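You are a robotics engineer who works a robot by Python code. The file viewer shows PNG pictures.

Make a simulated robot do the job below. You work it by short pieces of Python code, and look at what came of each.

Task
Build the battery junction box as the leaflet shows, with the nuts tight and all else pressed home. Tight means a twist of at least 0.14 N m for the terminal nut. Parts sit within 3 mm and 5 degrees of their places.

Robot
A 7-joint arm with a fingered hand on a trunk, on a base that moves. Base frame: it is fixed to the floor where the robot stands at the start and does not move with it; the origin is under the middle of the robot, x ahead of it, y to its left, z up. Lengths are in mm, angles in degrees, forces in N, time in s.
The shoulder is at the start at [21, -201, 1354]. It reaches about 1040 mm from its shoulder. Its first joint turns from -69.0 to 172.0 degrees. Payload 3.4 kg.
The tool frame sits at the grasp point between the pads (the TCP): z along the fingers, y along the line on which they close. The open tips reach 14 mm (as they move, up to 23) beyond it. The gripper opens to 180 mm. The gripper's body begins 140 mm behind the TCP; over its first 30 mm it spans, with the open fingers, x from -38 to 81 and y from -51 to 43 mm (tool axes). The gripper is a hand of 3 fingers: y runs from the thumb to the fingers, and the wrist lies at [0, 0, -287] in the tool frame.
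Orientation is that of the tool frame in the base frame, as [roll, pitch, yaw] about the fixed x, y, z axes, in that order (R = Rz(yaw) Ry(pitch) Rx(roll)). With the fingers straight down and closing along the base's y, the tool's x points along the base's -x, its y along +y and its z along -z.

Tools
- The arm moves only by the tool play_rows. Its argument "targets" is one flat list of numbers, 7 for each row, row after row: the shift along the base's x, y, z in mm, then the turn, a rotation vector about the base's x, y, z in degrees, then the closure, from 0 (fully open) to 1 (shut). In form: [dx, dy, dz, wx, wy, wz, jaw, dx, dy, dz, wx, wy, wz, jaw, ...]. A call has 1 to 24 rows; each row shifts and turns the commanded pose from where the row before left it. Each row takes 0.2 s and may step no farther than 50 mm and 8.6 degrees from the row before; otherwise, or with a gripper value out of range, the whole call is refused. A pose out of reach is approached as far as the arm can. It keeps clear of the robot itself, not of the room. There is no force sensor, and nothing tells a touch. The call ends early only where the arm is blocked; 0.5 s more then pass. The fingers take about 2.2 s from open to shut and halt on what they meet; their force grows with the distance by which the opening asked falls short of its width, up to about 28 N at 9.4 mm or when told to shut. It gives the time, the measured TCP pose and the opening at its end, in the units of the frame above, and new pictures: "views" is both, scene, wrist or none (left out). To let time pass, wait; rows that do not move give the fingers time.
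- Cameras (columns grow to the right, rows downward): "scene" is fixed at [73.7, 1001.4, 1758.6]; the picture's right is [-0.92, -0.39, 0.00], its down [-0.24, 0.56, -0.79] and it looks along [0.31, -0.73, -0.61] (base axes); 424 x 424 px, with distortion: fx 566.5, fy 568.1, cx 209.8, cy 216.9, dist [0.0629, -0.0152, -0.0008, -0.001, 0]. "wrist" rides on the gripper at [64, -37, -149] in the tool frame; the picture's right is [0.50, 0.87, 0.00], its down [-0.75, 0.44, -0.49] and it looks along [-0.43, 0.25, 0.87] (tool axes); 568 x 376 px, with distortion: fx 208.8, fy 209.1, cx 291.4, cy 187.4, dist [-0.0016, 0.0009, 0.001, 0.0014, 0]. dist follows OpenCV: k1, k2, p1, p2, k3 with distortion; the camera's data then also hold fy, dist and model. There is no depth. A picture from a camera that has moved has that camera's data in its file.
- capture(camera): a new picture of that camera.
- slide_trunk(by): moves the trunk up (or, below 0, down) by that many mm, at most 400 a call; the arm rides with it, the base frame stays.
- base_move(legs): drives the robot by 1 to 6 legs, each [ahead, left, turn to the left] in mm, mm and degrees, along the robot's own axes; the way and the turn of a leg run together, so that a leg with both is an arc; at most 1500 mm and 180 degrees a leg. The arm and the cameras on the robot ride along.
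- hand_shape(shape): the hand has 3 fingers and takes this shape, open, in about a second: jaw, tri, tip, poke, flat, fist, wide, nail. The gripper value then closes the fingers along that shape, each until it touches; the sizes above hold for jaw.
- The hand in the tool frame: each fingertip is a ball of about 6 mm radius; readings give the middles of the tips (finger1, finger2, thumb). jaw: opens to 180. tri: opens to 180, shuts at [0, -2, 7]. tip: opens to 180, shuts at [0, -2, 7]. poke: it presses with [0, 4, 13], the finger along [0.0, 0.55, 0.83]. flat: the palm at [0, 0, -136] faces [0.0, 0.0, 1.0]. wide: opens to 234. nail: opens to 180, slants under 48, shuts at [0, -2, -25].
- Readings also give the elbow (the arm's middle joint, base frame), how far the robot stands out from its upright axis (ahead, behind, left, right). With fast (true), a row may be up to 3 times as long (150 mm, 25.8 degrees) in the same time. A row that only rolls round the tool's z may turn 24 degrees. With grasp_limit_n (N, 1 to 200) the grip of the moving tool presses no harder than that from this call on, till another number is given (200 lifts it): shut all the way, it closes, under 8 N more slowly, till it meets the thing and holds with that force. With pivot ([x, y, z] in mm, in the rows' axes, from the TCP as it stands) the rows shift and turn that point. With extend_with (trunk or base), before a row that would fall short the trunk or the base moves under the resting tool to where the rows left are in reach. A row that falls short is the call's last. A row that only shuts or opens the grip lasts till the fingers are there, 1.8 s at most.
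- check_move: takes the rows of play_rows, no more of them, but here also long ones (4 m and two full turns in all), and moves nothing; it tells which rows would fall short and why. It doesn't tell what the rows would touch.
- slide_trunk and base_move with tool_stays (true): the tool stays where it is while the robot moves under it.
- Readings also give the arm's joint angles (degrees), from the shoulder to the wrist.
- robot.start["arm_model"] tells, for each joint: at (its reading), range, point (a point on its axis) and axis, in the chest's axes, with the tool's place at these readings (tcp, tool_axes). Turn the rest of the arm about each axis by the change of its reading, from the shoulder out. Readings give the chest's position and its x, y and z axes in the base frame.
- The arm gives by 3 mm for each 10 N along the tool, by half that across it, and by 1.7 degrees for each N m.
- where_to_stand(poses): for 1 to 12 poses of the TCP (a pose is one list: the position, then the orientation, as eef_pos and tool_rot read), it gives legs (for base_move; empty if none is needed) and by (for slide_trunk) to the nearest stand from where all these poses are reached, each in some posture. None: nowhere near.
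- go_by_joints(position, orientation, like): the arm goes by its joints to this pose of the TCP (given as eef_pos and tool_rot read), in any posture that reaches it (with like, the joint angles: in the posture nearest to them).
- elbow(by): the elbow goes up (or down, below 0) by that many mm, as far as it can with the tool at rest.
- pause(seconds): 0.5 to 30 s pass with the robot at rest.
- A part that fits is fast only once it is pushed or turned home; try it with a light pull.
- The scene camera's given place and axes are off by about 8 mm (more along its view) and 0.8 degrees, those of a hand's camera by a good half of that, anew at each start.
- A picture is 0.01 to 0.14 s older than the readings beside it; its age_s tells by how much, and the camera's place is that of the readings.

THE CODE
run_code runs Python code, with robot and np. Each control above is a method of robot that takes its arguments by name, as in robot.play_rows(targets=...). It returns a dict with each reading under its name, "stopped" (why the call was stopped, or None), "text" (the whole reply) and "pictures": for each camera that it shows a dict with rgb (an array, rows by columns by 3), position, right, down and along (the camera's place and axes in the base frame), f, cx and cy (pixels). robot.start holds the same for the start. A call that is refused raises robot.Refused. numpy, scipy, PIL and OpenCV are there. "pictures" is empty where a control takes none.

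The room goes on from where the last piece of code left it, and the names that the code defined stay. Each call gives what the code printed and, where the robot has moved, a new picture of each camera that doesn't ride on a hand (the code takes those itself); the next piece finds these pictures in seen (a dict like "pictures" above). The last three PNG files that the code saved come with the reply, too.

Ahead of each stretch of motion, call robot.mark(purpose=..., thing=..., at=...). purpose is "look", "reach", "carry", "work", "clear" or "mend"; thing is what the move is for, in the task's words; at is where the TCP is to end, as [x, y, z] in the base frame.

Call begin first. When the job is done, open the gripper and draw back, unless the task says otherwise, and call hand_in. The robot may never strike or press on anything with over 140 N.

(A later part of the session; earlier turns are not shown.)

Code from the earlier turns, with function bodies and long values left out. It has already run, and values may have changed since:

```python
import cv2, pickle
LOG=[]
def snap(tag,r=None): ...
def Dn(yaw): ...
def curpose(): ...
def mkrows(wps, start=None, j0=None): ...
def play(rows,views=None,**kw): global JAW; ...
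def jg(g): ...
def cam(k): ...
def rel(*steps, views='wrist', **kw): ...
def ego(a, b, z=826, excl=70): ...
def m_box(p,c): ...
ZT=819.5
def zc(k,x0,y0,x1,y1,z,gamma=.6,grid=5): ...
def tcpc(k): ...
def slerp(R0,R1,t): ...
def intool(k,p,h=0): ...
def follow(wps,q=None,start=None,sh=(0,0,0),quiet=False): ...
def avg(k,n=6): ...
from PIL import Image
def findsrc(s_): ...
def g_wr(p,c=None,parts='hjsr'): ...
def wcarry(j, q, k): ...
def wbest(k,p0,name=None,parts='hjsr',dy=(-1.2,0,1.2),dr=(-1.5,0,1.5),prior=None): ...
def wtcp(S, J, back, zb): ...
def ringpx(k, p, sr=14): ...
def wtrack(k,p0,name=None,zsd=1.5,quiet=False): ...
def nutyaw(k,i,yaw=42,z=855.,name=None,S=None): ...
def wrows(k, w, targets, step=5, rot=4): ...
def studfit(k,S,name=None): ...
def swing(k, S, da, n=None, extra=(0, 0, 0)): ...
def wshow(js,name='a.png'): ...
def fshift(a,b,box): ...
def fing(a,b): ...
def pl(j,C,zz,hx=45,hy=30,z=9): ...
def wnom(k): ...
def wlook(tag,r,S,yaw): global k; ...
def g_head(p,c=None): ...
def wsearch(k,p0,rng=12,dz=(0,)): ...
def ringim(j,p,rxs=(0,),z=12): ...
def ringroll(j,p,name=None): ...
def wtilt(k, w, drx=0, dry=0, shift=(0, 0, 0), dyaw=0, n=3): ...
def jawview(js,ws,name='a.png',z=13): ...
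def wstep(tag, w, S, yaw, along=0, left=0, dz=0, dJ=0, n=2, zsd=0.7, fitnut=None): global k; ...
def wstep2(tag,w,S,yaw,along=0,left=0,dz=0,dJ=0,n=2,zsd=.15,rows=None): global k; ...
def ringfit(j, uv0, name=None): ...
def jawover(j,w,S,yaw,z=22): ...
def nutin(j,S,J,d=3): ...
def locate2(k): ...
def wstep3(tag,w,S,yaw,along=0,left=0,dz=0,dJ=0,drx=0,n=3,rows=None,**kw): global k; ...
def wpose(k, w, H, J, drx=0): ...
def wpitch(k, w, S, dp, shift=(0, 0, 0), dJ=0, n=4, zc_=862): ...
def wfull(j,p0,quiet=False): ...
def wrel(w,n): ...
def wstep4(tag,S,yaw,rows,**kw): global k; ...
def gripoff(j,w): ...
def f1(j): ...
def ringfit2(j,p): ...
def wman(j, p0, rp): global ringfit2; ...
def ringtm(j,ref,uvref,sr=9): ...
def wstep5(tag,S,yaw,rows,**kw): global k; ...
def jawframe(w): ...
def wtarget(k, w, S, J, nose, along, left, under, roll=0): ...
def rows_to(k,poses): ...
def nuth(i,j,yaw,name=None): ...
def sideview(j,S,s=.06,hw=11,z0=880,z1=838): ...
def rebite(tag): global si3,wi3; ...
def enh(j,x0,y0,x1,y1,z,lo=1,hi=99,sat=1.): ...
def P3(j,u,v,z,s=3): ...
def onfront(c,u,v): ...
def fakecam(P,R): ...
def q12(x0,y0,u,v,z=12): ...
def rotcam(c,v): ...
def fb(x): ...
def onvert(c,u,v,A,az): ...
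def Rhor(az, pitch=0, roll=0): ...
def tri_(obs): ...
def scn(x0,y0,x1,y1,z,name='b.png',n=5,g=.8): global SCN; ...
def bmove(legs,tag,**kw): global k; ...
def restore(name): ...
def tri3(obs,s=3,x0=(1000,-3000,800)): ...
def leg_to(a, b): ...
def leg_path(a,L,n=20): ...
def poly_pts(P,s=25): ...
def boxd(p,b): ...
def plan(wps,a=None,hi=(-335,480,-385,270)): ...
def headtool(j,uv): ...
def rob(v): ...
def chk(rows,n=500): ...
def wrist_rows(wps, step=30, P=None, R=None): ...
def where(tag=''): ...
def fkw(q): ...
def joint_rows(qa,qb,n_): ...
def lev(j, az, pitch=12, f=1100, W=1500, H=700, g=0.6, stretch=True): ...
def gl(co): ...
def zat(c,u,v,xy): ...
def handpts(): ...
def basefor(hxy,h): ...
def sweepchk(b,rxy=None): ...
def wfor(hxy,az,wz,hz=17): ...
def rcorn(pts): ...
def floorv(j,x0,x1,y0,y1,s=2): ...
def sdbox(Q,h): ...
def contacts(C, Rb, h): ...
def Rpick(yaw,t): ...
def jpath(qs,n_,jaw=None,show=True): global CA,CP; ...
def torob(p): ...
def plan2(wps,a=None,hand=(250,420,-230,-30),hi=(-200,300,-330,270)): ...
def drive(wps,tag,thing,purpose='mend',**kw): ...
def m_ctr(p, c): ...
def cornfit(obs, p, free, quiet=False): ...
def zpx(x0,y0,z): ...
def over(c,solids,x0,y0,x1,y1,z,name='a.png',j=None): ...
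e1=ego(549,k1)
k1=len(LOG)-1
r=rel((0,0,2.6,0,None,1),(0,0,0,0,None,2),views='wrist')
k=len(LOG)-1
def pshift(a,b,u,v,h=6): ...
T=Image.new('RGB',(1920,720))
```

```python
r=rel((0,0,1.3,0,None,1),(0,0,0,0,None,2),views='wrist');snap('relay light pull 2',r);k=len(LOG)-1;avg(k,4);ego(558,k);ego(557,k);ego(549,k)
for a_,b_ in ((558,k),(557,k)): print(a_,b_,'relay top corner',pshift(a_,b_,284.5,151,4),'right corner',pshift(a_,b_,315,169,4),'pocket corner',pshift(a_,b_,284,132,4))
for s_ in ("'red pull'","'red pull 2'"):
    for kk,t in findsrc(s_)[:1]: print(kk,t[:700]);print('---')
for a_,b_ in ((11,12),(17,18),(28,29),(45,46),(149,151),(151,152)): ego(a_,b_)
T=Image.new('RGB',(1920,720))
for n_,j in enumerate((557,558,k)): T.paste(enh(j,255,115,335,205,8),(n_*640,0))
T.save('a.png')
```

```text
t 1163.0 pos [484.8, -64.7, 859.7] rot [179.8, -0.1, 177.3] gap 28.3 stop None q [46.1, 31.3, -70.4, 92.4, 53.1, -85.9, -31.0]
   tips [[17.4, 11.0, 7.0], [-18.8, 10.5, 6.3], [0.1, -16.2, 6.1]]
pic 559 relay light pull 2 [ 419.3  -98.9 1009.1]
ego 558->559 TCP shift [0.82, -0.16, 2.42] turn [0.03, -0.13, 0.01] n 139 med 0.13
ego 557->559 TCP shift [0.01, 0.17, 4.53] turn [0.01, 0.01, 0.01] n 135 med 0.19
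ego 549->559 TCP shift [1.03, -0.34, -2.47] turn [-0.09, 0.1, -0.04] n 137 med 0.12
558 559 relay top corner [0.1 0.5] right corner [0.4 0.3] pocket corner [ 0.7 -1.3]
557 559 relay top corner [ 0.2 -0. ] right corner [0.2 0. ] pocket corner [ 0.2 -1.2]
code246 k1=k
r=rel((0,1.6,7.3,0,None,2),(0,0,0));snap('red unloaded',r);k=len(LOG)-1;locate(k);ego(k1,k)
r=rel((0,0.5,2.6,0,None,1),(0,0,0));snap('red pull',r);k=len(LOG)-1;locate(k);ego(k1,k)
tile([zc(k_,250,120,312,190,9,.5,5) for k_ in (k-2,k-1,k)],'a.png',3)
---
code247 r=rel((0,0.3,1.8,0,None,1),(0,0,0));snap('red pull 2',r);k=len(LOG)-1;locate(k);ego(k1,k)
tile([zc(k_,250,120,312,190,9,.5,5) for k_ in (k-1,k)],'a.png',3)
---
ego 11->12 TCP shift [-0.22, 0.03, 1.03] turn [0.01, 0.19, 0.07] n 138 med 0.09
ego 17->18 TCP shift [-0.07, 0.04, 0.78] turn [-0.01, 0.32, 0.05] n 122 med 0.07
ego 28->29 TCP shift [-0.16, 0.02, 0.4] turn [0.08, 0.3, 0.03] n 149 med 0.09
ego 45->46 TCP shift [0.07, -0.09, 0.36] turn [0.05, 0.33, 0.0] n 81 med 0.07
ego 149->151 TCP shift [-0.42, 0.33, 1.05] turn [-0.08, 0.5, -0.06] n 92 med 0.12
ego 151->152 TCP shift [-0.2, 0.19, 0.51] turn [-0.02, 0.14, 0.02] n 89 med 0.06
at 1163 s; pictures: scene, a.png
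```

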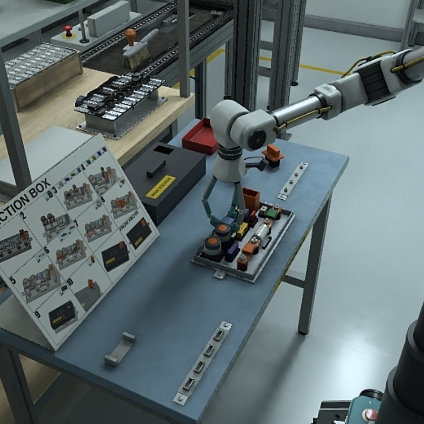

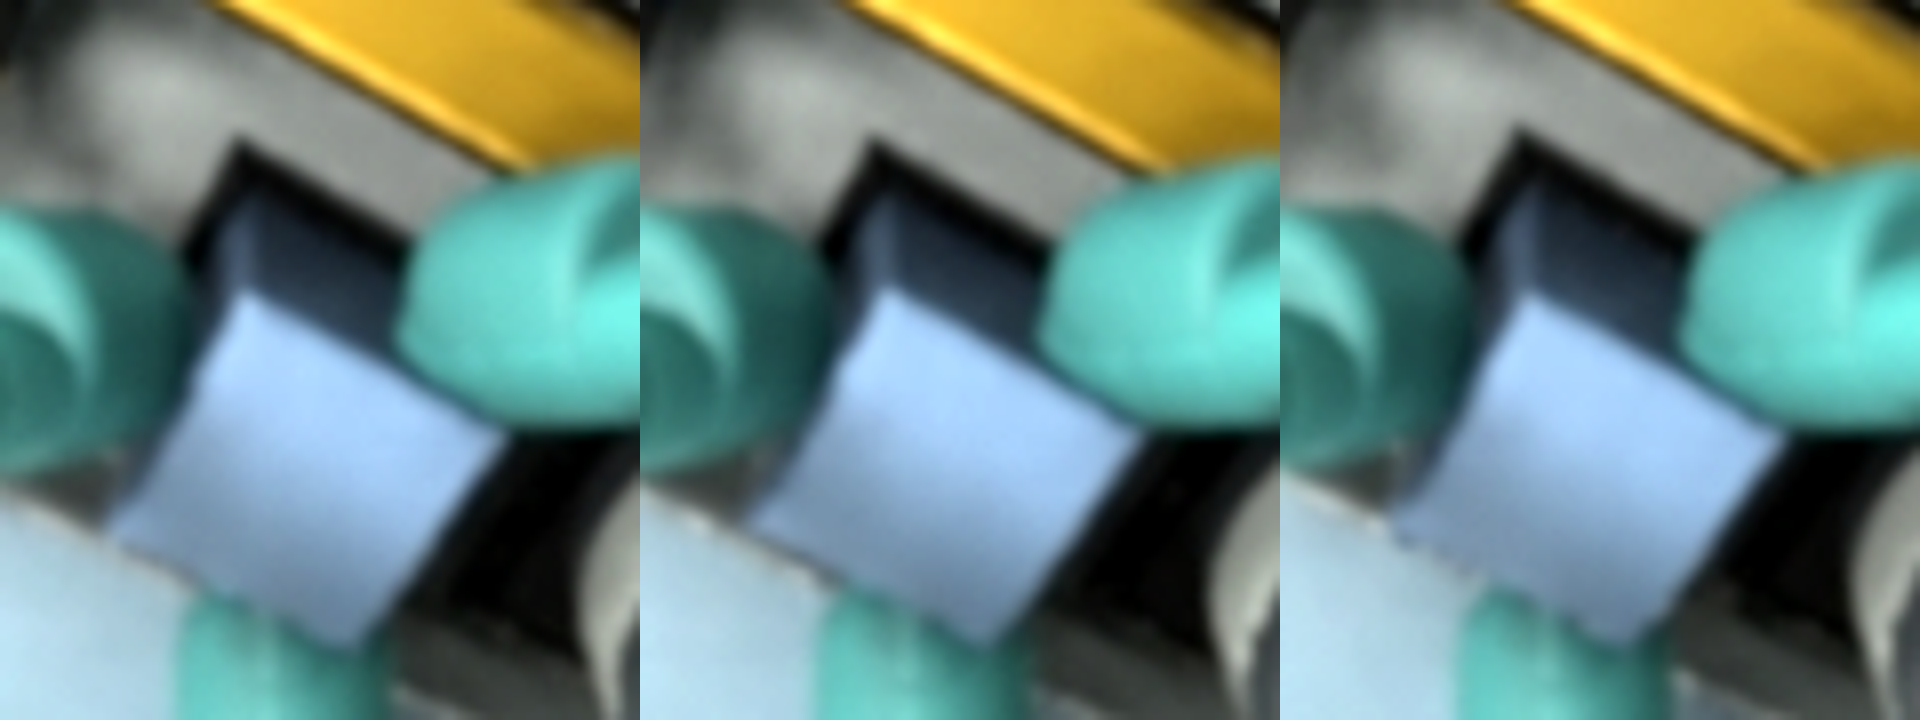

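```python
r=rel((0,0,-4,0,None,1),(0,0,-12.3,0,None,4),(0,0,0,0,None,2),views='wrist',grasp_limit_n=16);snap('relay pressed 4',r);k1=len(LOG)-1;avg(k1,3);e1=ego(556,k1)
up_=(853.8+e1[2]/1.17+1.8)-842.3;print('to neutral',up_)
r=rel((0,0,up_,0,None,3),(0,0,2.8,0,None,1),(0,0,0,0,None,2),views='wrist');snap('relay pull 3',r);k=len(LOG)-1;avg(k,3);ego(k1,k);ego(557,k)
for a_,b_ in ((k1,k),): print(a_,b_,'relay top corner',pshift(a_,b_,284.5,151,4),'right corner',pshift(a_,b_,315,169,4),'pocket corner',pshift(a_,b_,284,132,4))
T=Image.new('RGB',(1920,720))
for n_,j in enumerate((557,k1,k)): T.paste(enh(j,255,115,335,205,8),(n_*640,0))
T.save('a.png')
```

```text
t 1164.5 pos [485.3, -65.2, 850.9] rot [179.8, 0.2, 177.4] gap 31.5 stop None q [45.7, 30.8, -70.5, 90.8, 52.6, -84.7, -31.8]
   tips [[17.8, 7.2, 4.6], [-17.9, 7.8, 5.1], [-0.5, -14.3, 3.6]]
pic 560 relay pressed 4 [418.6 -99.5 999.2]
ego 556->560 TCP shift [0.39, -0.79, -3.76] turn [-0.21, 0.03, -0.06] n 133 med 0.15
to neutral 10.088124132729945
t 1165.8 pos [484.0, -66.0, 855.5] rot [-180.0, 0.0, 177.4] gap 30.5 stop None q [45.8, 31.2, -70.4, 92.1, 52.7, -85.6, -31.2]
   tips [[18.3, 7.3, 6.5], [-18.0, 8.2, 5.4], [-0.5, -14.3, 3.6]]
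pic 561 relay pull 3 [ 418.1  -99.  1004.2]
ego 560->561 TCP shift [-1.55, 0.61, 5.03] turn [0.02, -0.15, 0.03] n 132 med 0.20
ego 557->561 TCP shift [-0.63, -0.29, -0.66] turn [-0.08, 0.03, 0.0] n 134 med 0.11
560 561 relay top corner [0.1 0.4] right corner [-0.8 -0.4] pocket corner [-1.1 -0.2]
at 1166 s; pictures: scene, a.png
```

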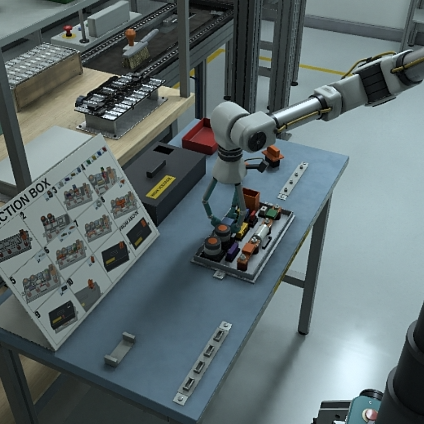

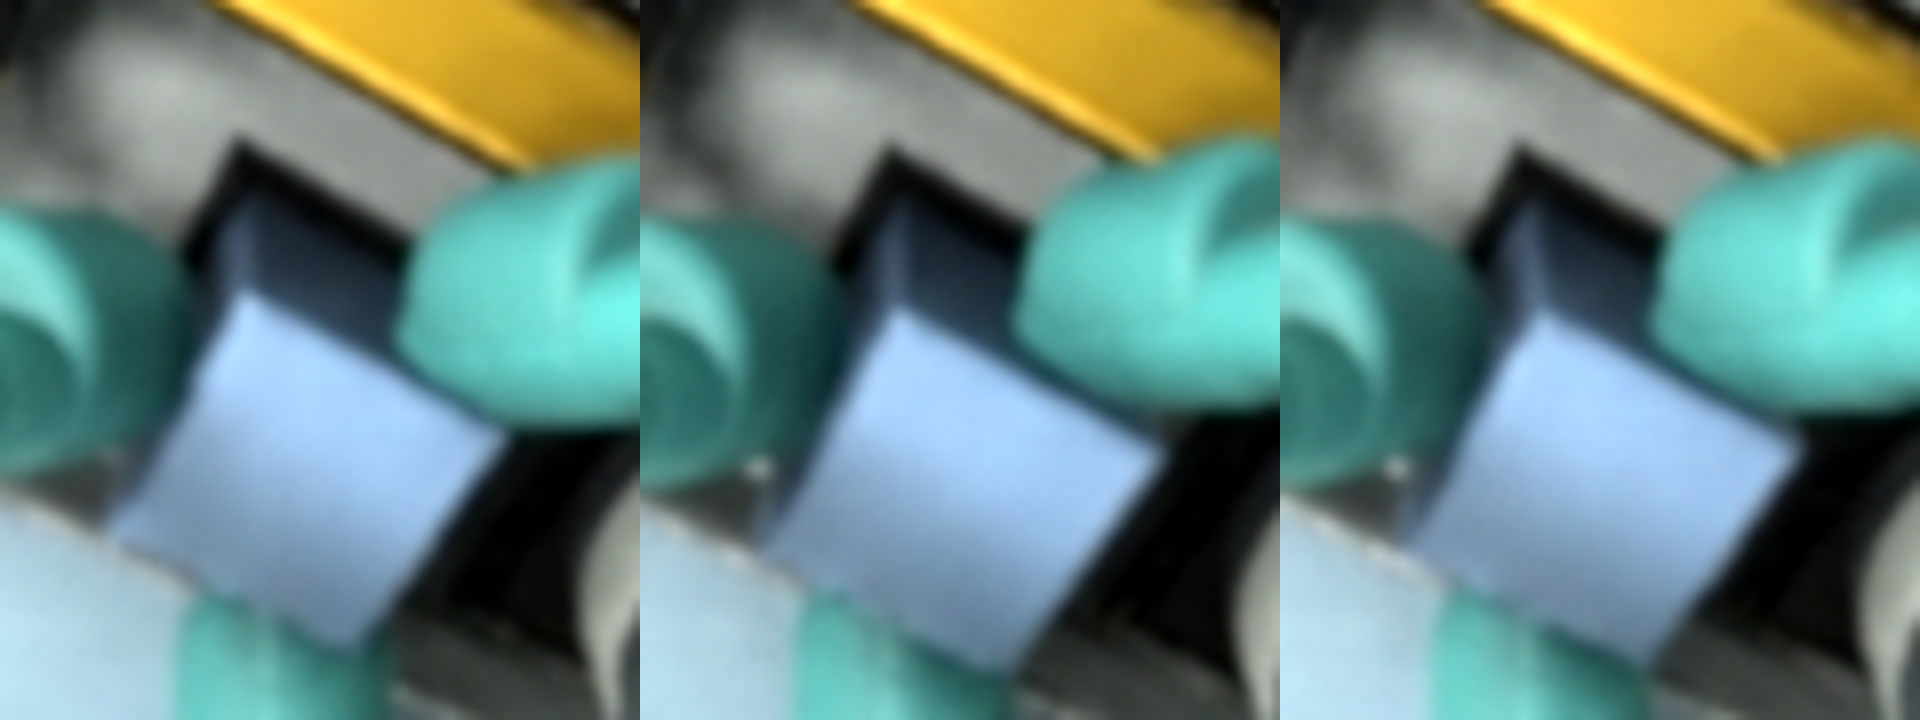

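```python
A_=80;Rset=Rhor(A_,25,-60);Cs=np.array([445,238.])
Pset=np.r_[Cs,ZT+29.5]
robot.mark(purpose='mend',thing='blue relay',at=list(Pset))
P,R=curpose()
wps=[(P+[0,0,16],None,None,8),(P+[0,-2,72],None,None,30),((450,60,940),Dn(100),None,30),((440,200,915),Rhor(A_,55,-45),None,30),(Pset+[-2,-8,30],Rset,None,30)]
follow([('up',P+[0,0,72],R),('mid',np.array([450,60,940.]),Dn(100)),('tilt',np.array([440,200,915.]),Rhor(A_,55,-45)),('set',Pset,Rset),('vert',np.r_[Cs,846.],Dn(A_-90))])
rows=mkrows(wps);print(len(rows))
r=play(rows[:4],'wrist',grasp_limit_n=9);snap('relay out',r);k=len(LOG)-1;avg(k,3);enh(k,255,115,335,205,12).save('a.png')
chk(rows[4:])
```

```text
up           [ 49.  34. -67. 100.  57. -93. -29.] err 0.0
  mid          [  40.   16.  -58.  100.   43. -107.   52.] err 0.0
  tilt         [ 15.  -3. -30.  99.  31. -89. 122.] err 0.0
  set          [  9.  -6. -13.  81.  59. -68. 102.] err 0.0
  vert         [ 30. -21. -41.  60.   5. -95. 146.] err 0.0
32
t 1167.1 pos [483.3, -67.9, 926.9] rot [179.7, 0.2, 177.4] gap 28.7 stop None q [49.2, 34.0, -67.0, 100.3, 56.9, -93.1, -28.6]
   tips [[18.3, 7.3, 6.5], [-18.0, 8.2, 5.4], [0.0, -14.7, 5.0]]
pic 562 relay out [ 418.2 -101.7 1077.4]
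28 every row is in reach
fingertips at the last pose, as now bent (base frame): [[459.0, 206.0, 901.0], [423.0, 206.0, 897.0], [439.0, 223.0, 914.0]]
at 1167 s; pictures: scene, a.png
```

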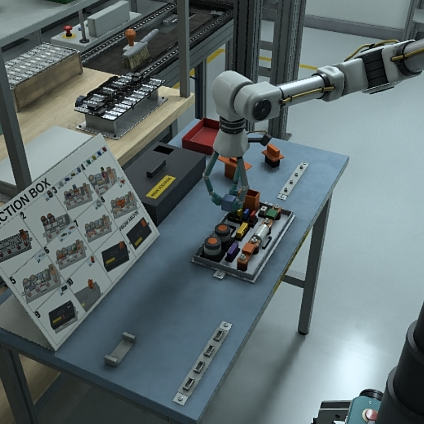

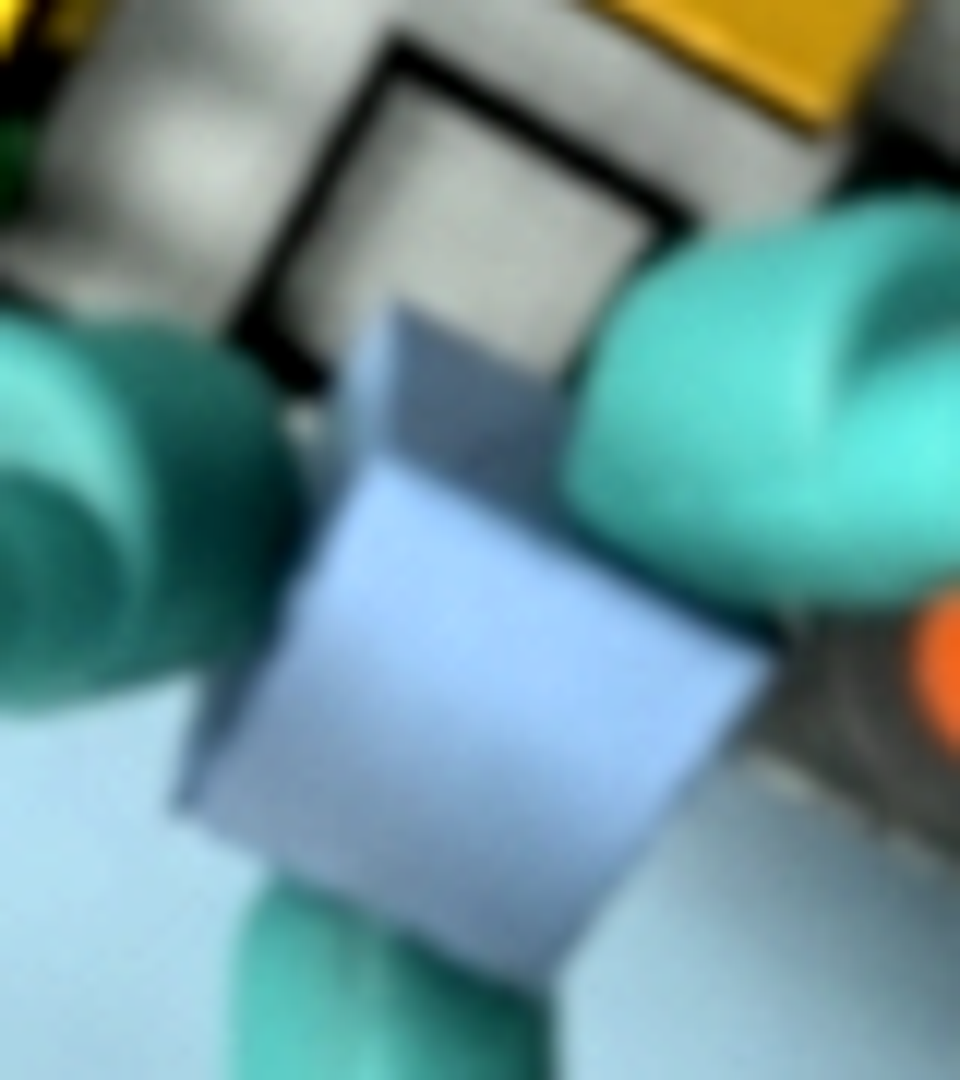

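```python
Z=zpx(255,115,12);c_=cam(k);P,R=tcpc(k);O_=P+R@[-1,4.5,29];rh=dict(x=O_[0],y=O_[1],z=O_[2],yaw=177.6,rx=0,ry=0,a=28,b=28,h=32)
obs=[(c_,s,Z(*p)) for s,p in (((1,1,1),(378,455)),((1,-1,1),(783,650)),((-1,-1,1),(540,992)),((-1,1,1),(170,808)),((1,1,0),(395,293)))]
rh2=cornfit(obs,rh,['x','y','z','yaw','rx','ry']);rh1=cornfit(obs,rh,['x','y','yaw','rx','ry']);print(intool(k,rh2),intool(k,rh1))
Vt=(m_box(rh1,c_)[0]['V']-P)@R;low=(Vt@Rset.T)[:,2].min();print('lowest',low)
Pset=np.r_[Cs,ZT-low+.5]
rows=mkrows([((450,60,940),Dn(100),None,30),((440,200,915),Rhor(A_,55,-45),None,30),(Pset+[-2,-8,30],Rset,None,30),(Pset+[0,0,4],None,None,14)])
r=play(rows,'wrist');snap('relay low 2',r);k=len(LOG)-1;locate2(k);print(tcpc(k)[0],Pset);zc(k,0,0,568,376,3,.7,0).save('a.png')
```

```text
{'x': 484.92, 'y': -63.41, 'z': 899.35, 'yaw': 178.18, 'rx': -1.18, 'ry': 0.02} res 0.71
{'x': 484.95, 'y': -63.4, 'yaw': 178.17, 'rx': -1.17, 'ry': 0.02} res 0.71
[-0.5  3.5 28.9] [-0.5  3.5 29. ]
lowest -28.2264255507697
t 1172.4 pos [443.0, 207.7, 910.3] rot [-139.5, -7.6, -0.4] gap 27.0 stop None q [15.6, 1.9, -31.9, 98.8, 38.9, -80.9, 125.5]
   tips [[18.3, 7.3, 6.5], [-17.3, 8.1, 5.8], [0.6, -12.2, 5.0]]
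t 1174.1 pos [446.1, 240.6, 854.9] rot [-114.8, -0.3, -10.1] gap 27.8 stop None q [10.2, -1.6, -20.1, 82.4, 62.4, -63.4, 106.1]
   tips [[17.6, 7.8, 5.9], [-17.0, 6.6, 6.1], [-0.5, -11.6, 4.4]]
pic 563 relay low 2 [488.  111.4 953. ]
[448.8 241.2 855.4] [445.  238.  848.2]
at 1174 s; pictures: scene, a.png
```

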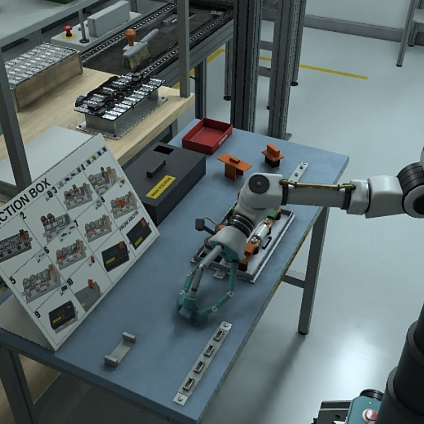

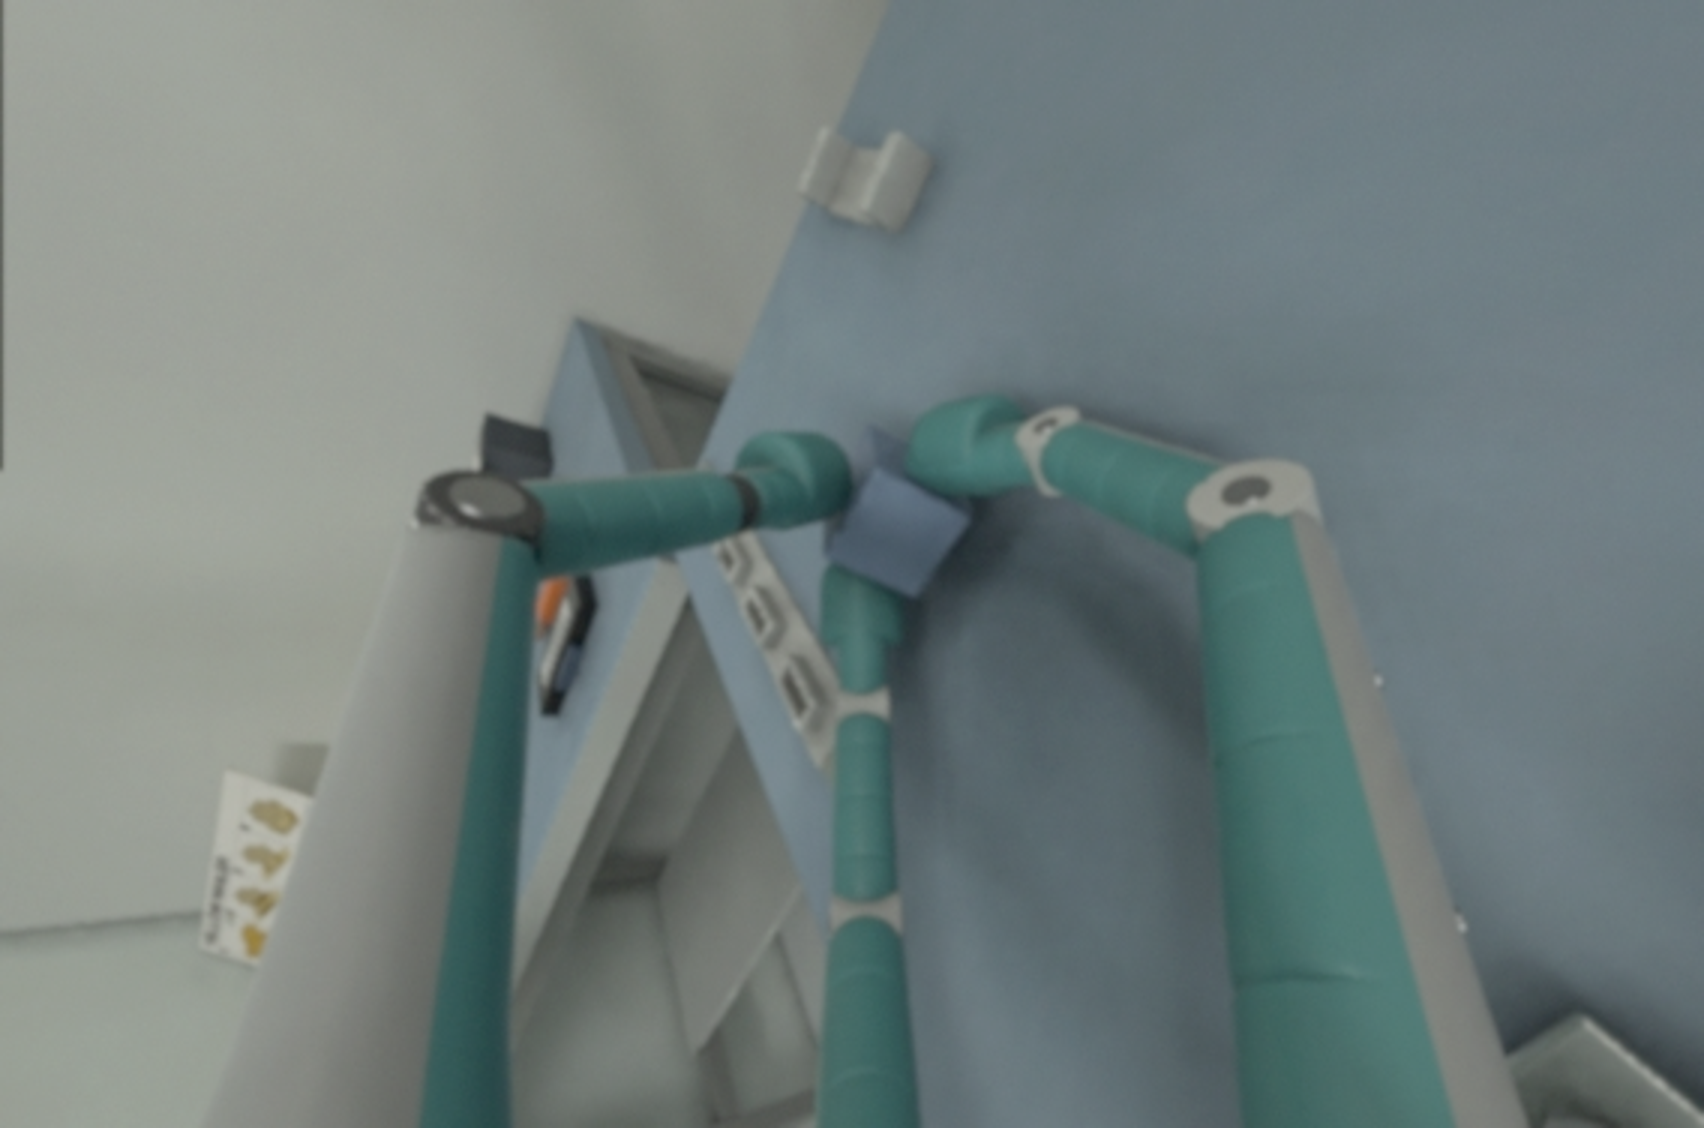

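```python
r=rel((0,0,-3.6,0,None,1),(0,0,0,0,None,1),(0,0,0,0,jg(48),1),(0,0,0,0,None,1),views='wrist');snap('relay laid',r);k=len(LOG)-1;avg(k,3);enh(k,245,120,345,220,10,sat=2).save('a.png')
```

```text
t 1175.9 pos [446.3, 240.1, 850.9] rot [-114.9, -0.3, -10.2] gap 48.8 stop None q [10.4, -1.7, -20.1, 81.5, 62.6, -63.1, 105.5]
   tips [[27.1, 14.4, 6.9], [-26.0, 15.3, 7.3], [-0.4, -30.6, 7.6]]
pic 564 relay laid [487.7 112.6 948.3]
at 1176 s; pictures: scene, a.png
```

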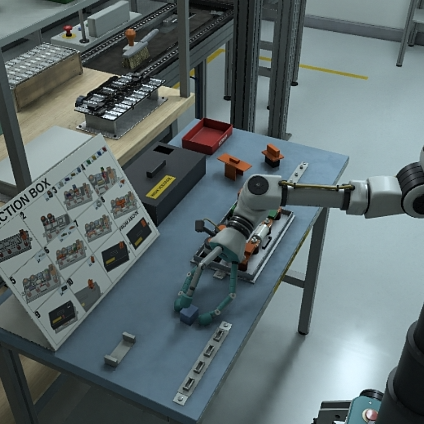

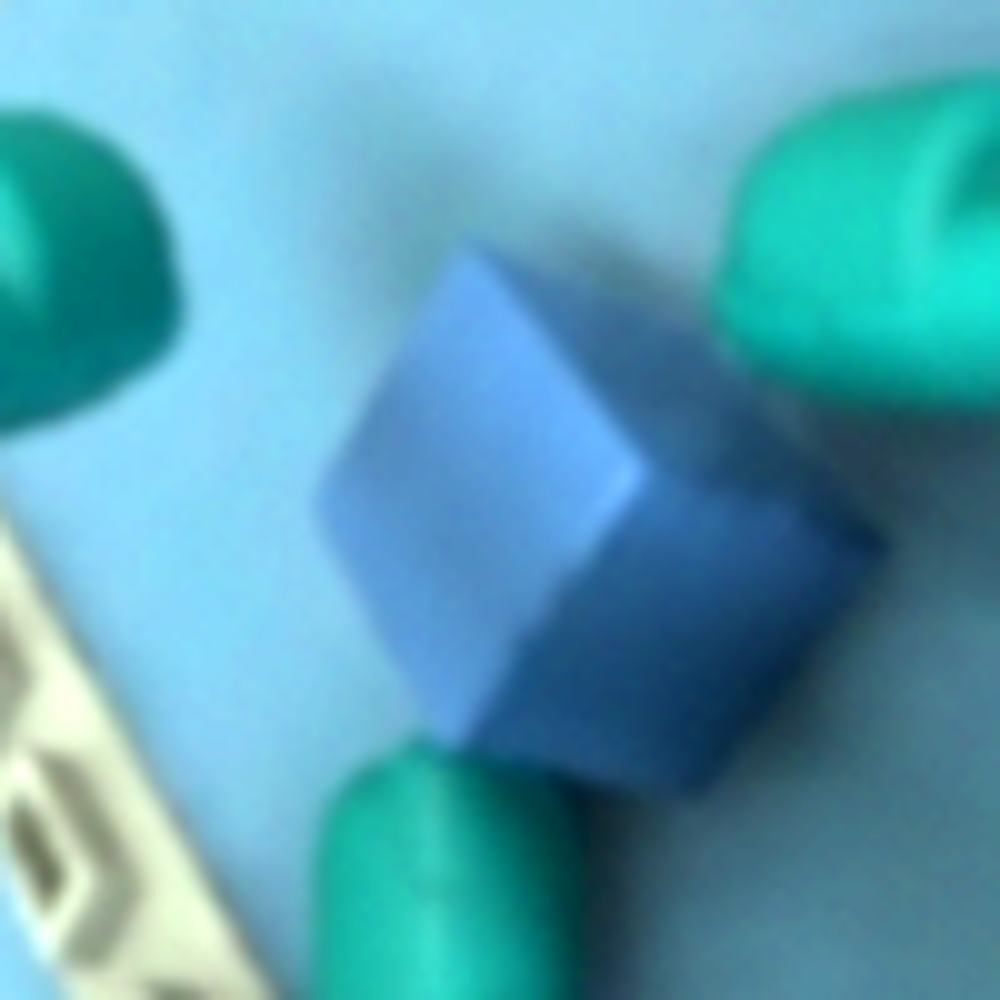

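```python
Z=zpx(245,120,10);c_=cam(k);ly=dict(x=447,y=245,z=ZT,yaw=80,rx=0,ry=0,a=32,b=28,h=28)
obs=[(c_,s,Z(*p)) for s,p in (((-1,-1,1),(645,465)),((-1,1,1),(460,750)),((1,1,1),(312,500)),((1,-1,1),(468,238)),((-1,-1,0),(892,545)),((-1,1,0),(695,800)))]
cornfit(obs,ly,['x','y','yaw','a','b','h']);ly=cornfit(obs,ly,['x','y','yaw']);t0=intool(k,ly,14);print(t0)
def about(C,t0,R0,t1,R1,n_,jaw=None,bump=0):
    # keep a part's centre C at a tool point going from t0 to t1 while the hand turns
    out=[]
    for t in np.linspace(0,1,n_+1)[1:]:
        R_=slerp(R0,R1,t);out.append((C-R_@(t0+(t1-t0)*t+[0,0,bump*np.sin(np.pi*t)]),R_,jaw,50))
    return out
P,R=curpose();C_=P+R@t0;Rg=Dn(ly['yaw']-90)
rows=mkrows(about(C_,t0,R,np.array([0,4,14.]),Rg,9,jg(52),6))
if chk(rows,200):
    r=play(rows,'wrist',grasp_limit_n=15);snap('round lying relay',r);k=len(LOG)-1;avg(k,3);enh(k,245,120,345,220,10,sat=2).save('a.png')
```

```text
{'x': 446.93, 'y': 250.22, 'yaw': 80.44, 'a': 34.42, 'b': 27.82, 'h': 26.54} res 0.4
{'x': 447.29, 'y': 248.43, 'yaw': 79.42} res 1.47
[-0.6 13.7 13.4]
9 every row is in reach
fingertips at the last pose, as now bent (base frame): [[471.0, 231.0, 839.0], [419.0, 240.0, 839.0], [452.0, 280.0, 839.0]]
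t 1178.3 pos [447.0, 250.9, 847.0] rot [-179.9, 0.1, -10.6] gap 53.2 stop None q [33.1, -19.4, -47.6, 58.9, 12.5, -94.7, 151.5]
   tips [[29.0, 16.2, 7.1], [-27.7, 16.8, 6.2], [0.1, -31.6, 7.1]]
pic 565 round lying relay [516.1 276.1 995.3]
at 1178 s; pictures: scene, a.png
```

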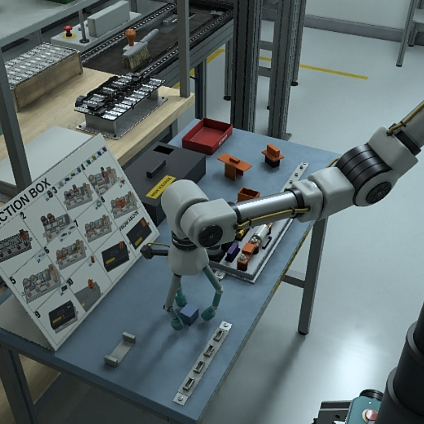

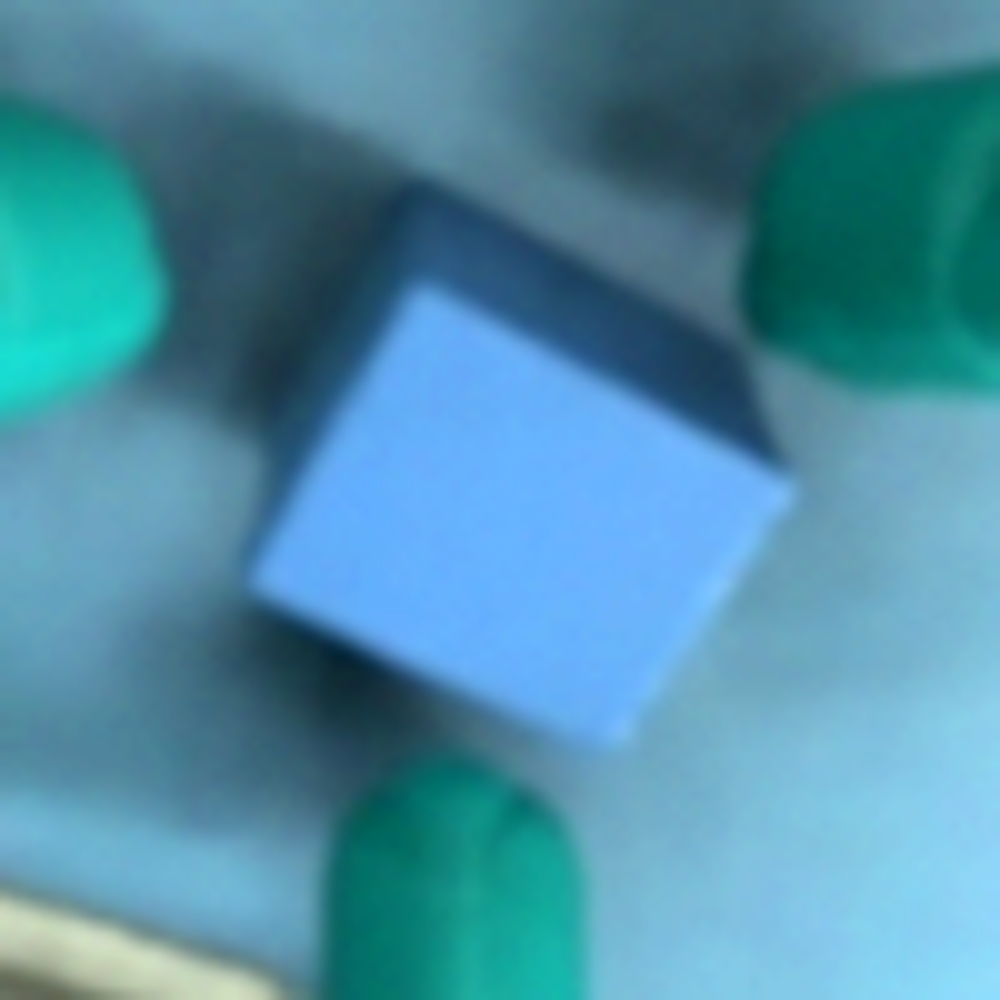

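```python
Z=zpx(245,120,10);c_=cam(k)
obs=[(c_,s,Z(*p)) for s,p in (((1,-1,1),(425,280)),((-1,-1,1),(802,482)),((-1,1,1),(615,755)),((1,1,1),(245,585)),((1,-1,0),(415,178)),((-1,-1,0),(735,355)))]
cornfit(obs,ly,['x','y','yaw','a','b']);ly=cornfit(obs,ly,['x','y','yaw']);t0=intool(k,ly,14);print(t0)
P,R=curpose();d=R@(t0-[-.5,4,12]);print(d)
r=rel((*d,0,jg(45),1),views=None)
r=rel((0,0,0,0,jg(22),1),(0,0,0,0,None,1),views='wrist',grasp_limit_n=8);snap('lying relay gripped',r);k=len(LOG)-1;avg(k,3);enh(k,245,120,345,220,10,sat=2).save('a.png')
```

```text
{'x': 447.38, 'y': 246.54, 'yaw': 80.4, 'a': 32.42, 'b': 27.22} res 1.35
{'x': 447.23, 'y': 246.57, 'yaw': 80.5} res 1.28
[ 1.9  5.1 12.3]
[ 2.1 -1.6 -0.3]
t 1179.1 pos [448.8, 249.8, 845.8] rot [-179.8, 0.1, -10.6] gap 46.1 stop None q [33.3, -19.3, -47.5, 58.5, 12.6, -94.4, 151.3]
   tips [[24.9, 13.9, 8.0], [-23.9, 13.9, 6.9], [-0.1, -28.8, 8.0]]
t 1180.3 pos [448.9, 249.7, 845.7] rot [-179.8, 0.1, -10.6] gap 31.6 stop None q [33.3, -19.3, -47.5, 58.5, 12.6, -94.4, 151.3]
   tips [[18.1, 9.2, 6.9], [-18.3, 10.1, 5.8], [-0.2, -18.1, 6.2]]
pic 566 lying relay gripped [518.3 274.1 995.5]
at 1180 s; pictures: scene, a.png
```

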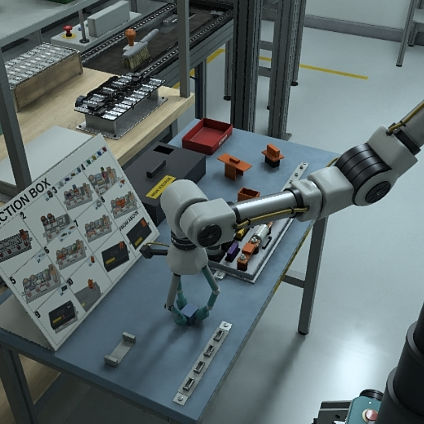

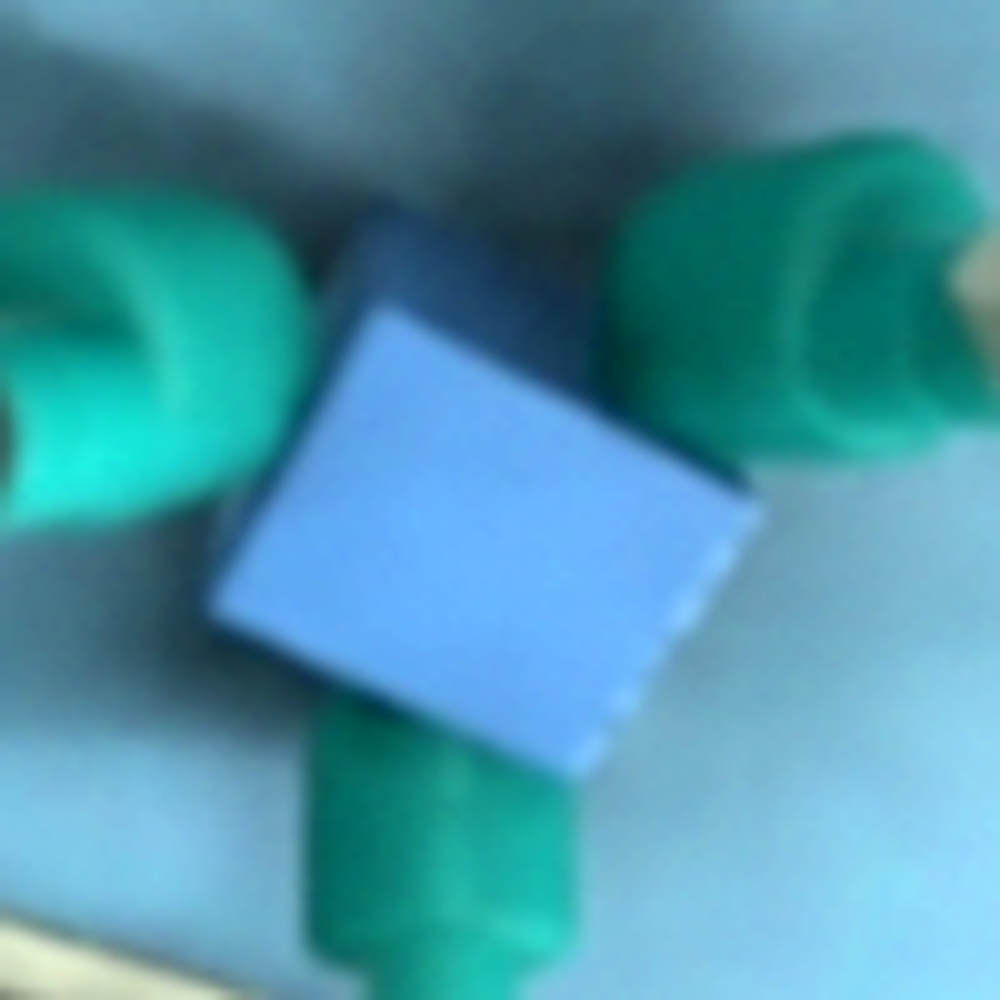

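```python
P,R=curpose();tt=np.array([-.5,3.8,12]);C0=P+R@tt;Rset=Rhor(80,24,-60);C1=np.r_[C0[:2]+[0,-6],ZT+16*np.cos(np.radians(24))+14*np.sin(np.radians(24))+.8]
wps=[(P+[0,0,10],None,None,20)]
for t in np.linspace(0,1,9)[1:]:
    R_=slerp(R,Rset,t);wps.append((C0+(C1-C0)*t+[0,0,10+3*np.sin(np.pi*t)-3*t]-R_@tt,R_,None,50))
rows=mkrows(wps);Pset=C1-Rset@tt;print(Pset)
r=play(rows,'wrist');snap('relay low 3',r);k=len(LOG)-1;avg(k,3);enh(k,245,120,345,220,10,sat=2).save('a.png');print(tcpc(k)[0])
```

```text
[446.6 230.7 849. ]
t 1182.7 pos [447.4, 229.0, 855.6] rot [-114.2, 0.3, -10.0] gap 30.2 stop None q [10.2, -0.8, -19.1, 82.6, 64.1, -64.5, 105.7]
   tips [[18.6, 9.7, 6.7], [-18.8, 10.5, 6.5], [-0.2, -18.1, 6.2]]
pic 567 relay low 3 [488.1 100.2 950.8]
[445.8 230.8 856.2]
at 1183 s; pictures: scene, a.png
```

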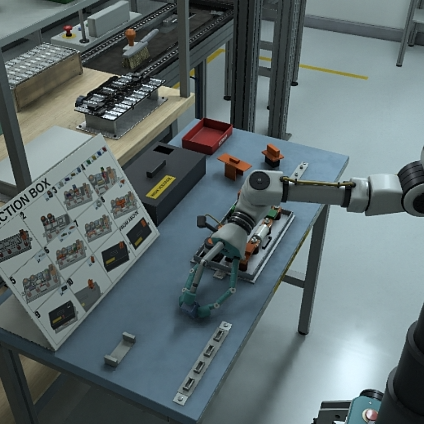

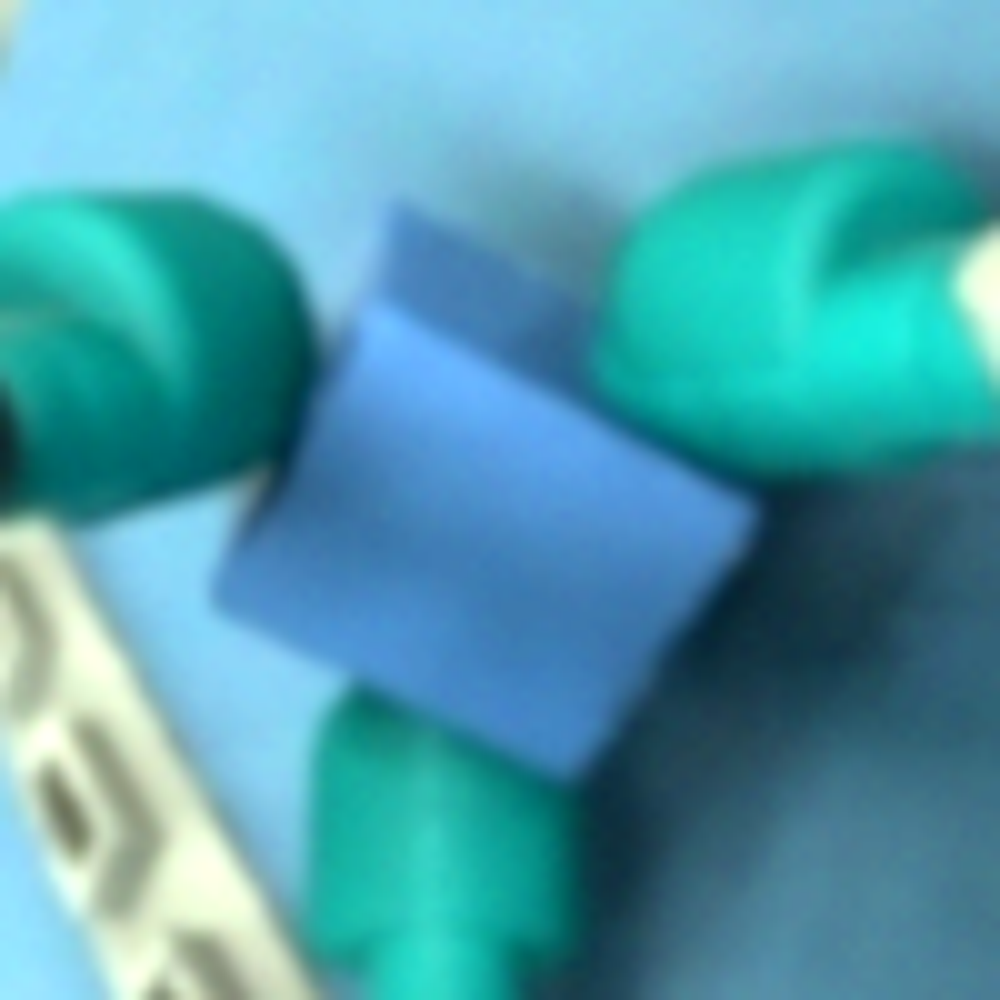

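```python
r=rel((0,0,-8.3,0,None,2),(0,0,0,0,None,1),(0,0,0,0,jg(48),1),(0,0,0,0,None,1),views='wrist');snap('relay stood 2',r);k=len(LOG)-1;avg(k,3);enh(k,245,120,345,220,10,sat=2).save('a.png')
```

```text
t 1184.5 pos [445.5, 229.7, 847.8] rot [-114.0, 0.0, -10.0] gap 48.0 stop None q [10.3, -0.9, -18.9, 81.0, 64.9, -63.9, 103.8]
   tips [[26.1, 14.6, 7.2], [-26.8, 15.2, 6.4], [0.4, -29.9, 7.6]]
pic 568 relay stood 2 [487.9  99.3 942.9]
at 1185 s; pictures: scene, a.png
```

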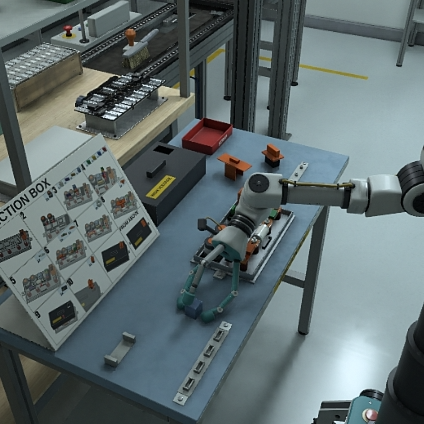

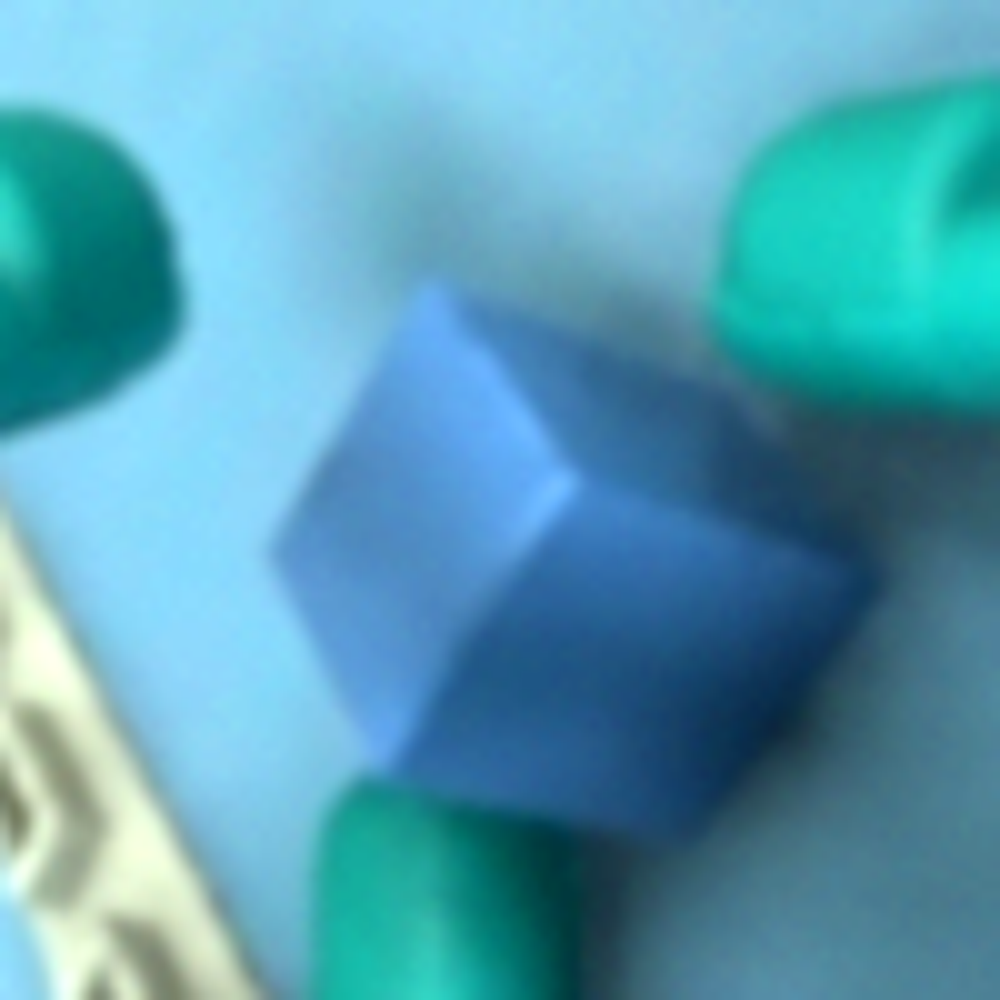

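```python
Z=zpx(245,120,10);c_=cam(k);up=dict(x=447,y=235,z=ZT,yaw=80,rx=0,ry=0,a=28,b=28,h=32)
obs=[(c_,s,Z(*p)) for s,p in (((-1,-1,1),(575,480)),((-1,1,1),(385,775)),((1,1,1),(268,550)),((1,-1,1),(435,278)),((-1,-1,0),(888,575)),((-1,1,0),(690,842)))]
cornfit(obs,up,['x','y','yaw','a','b','h']);up=cornfit(obs,up,['x','y','yaw']);t0=intool(k,up,16);print(t0)
P,R=curpose();C_=P+R@t0;Rg=Dn(up['yaw']-90)
robot.mark(purpose='reach',thing='blue relay',at=list(C_+[0,0,16]))
rows=mkrows(about(C_,t0,R,np.array([0,3,17.5]),Rg,9,jg(52),5))
r=play(rows,'wrist',grasp_limit_n=15);snap('round upright relay 2',r);k=len(LOG)-1;avg(k,3);enh(k,245,120,345,220,10,sat=2).save('a.png')
```

```text
{'x': 445.0, 'y': 231.58, 'yaw': 80.1, 'a': 28.43, 'b': 27.86, 'h': 31.77} res 0.44
{'x': 445.06, 'y': 231.28, 'yaw': 79.84} res 0.46
[-1.3 11.4  6.1]
t 1187.1 pos [446.4, 234.1, 851.8] rot [179.7, 0.0, -10.0] gap 52.9 stop None q [32.2, -17.1, -48.0, 63.2, 13.1, -96.9, 151.0]
   tips [[28.1, 16.5, 7.8], [-27.5, 15.7, 6.7], [-0.4, -33.0, 7.4]]
pic 569 round upright relay 2 [ 514.6  260.2 1002.2]
at 1187 s; pictures: scene, a.png
```

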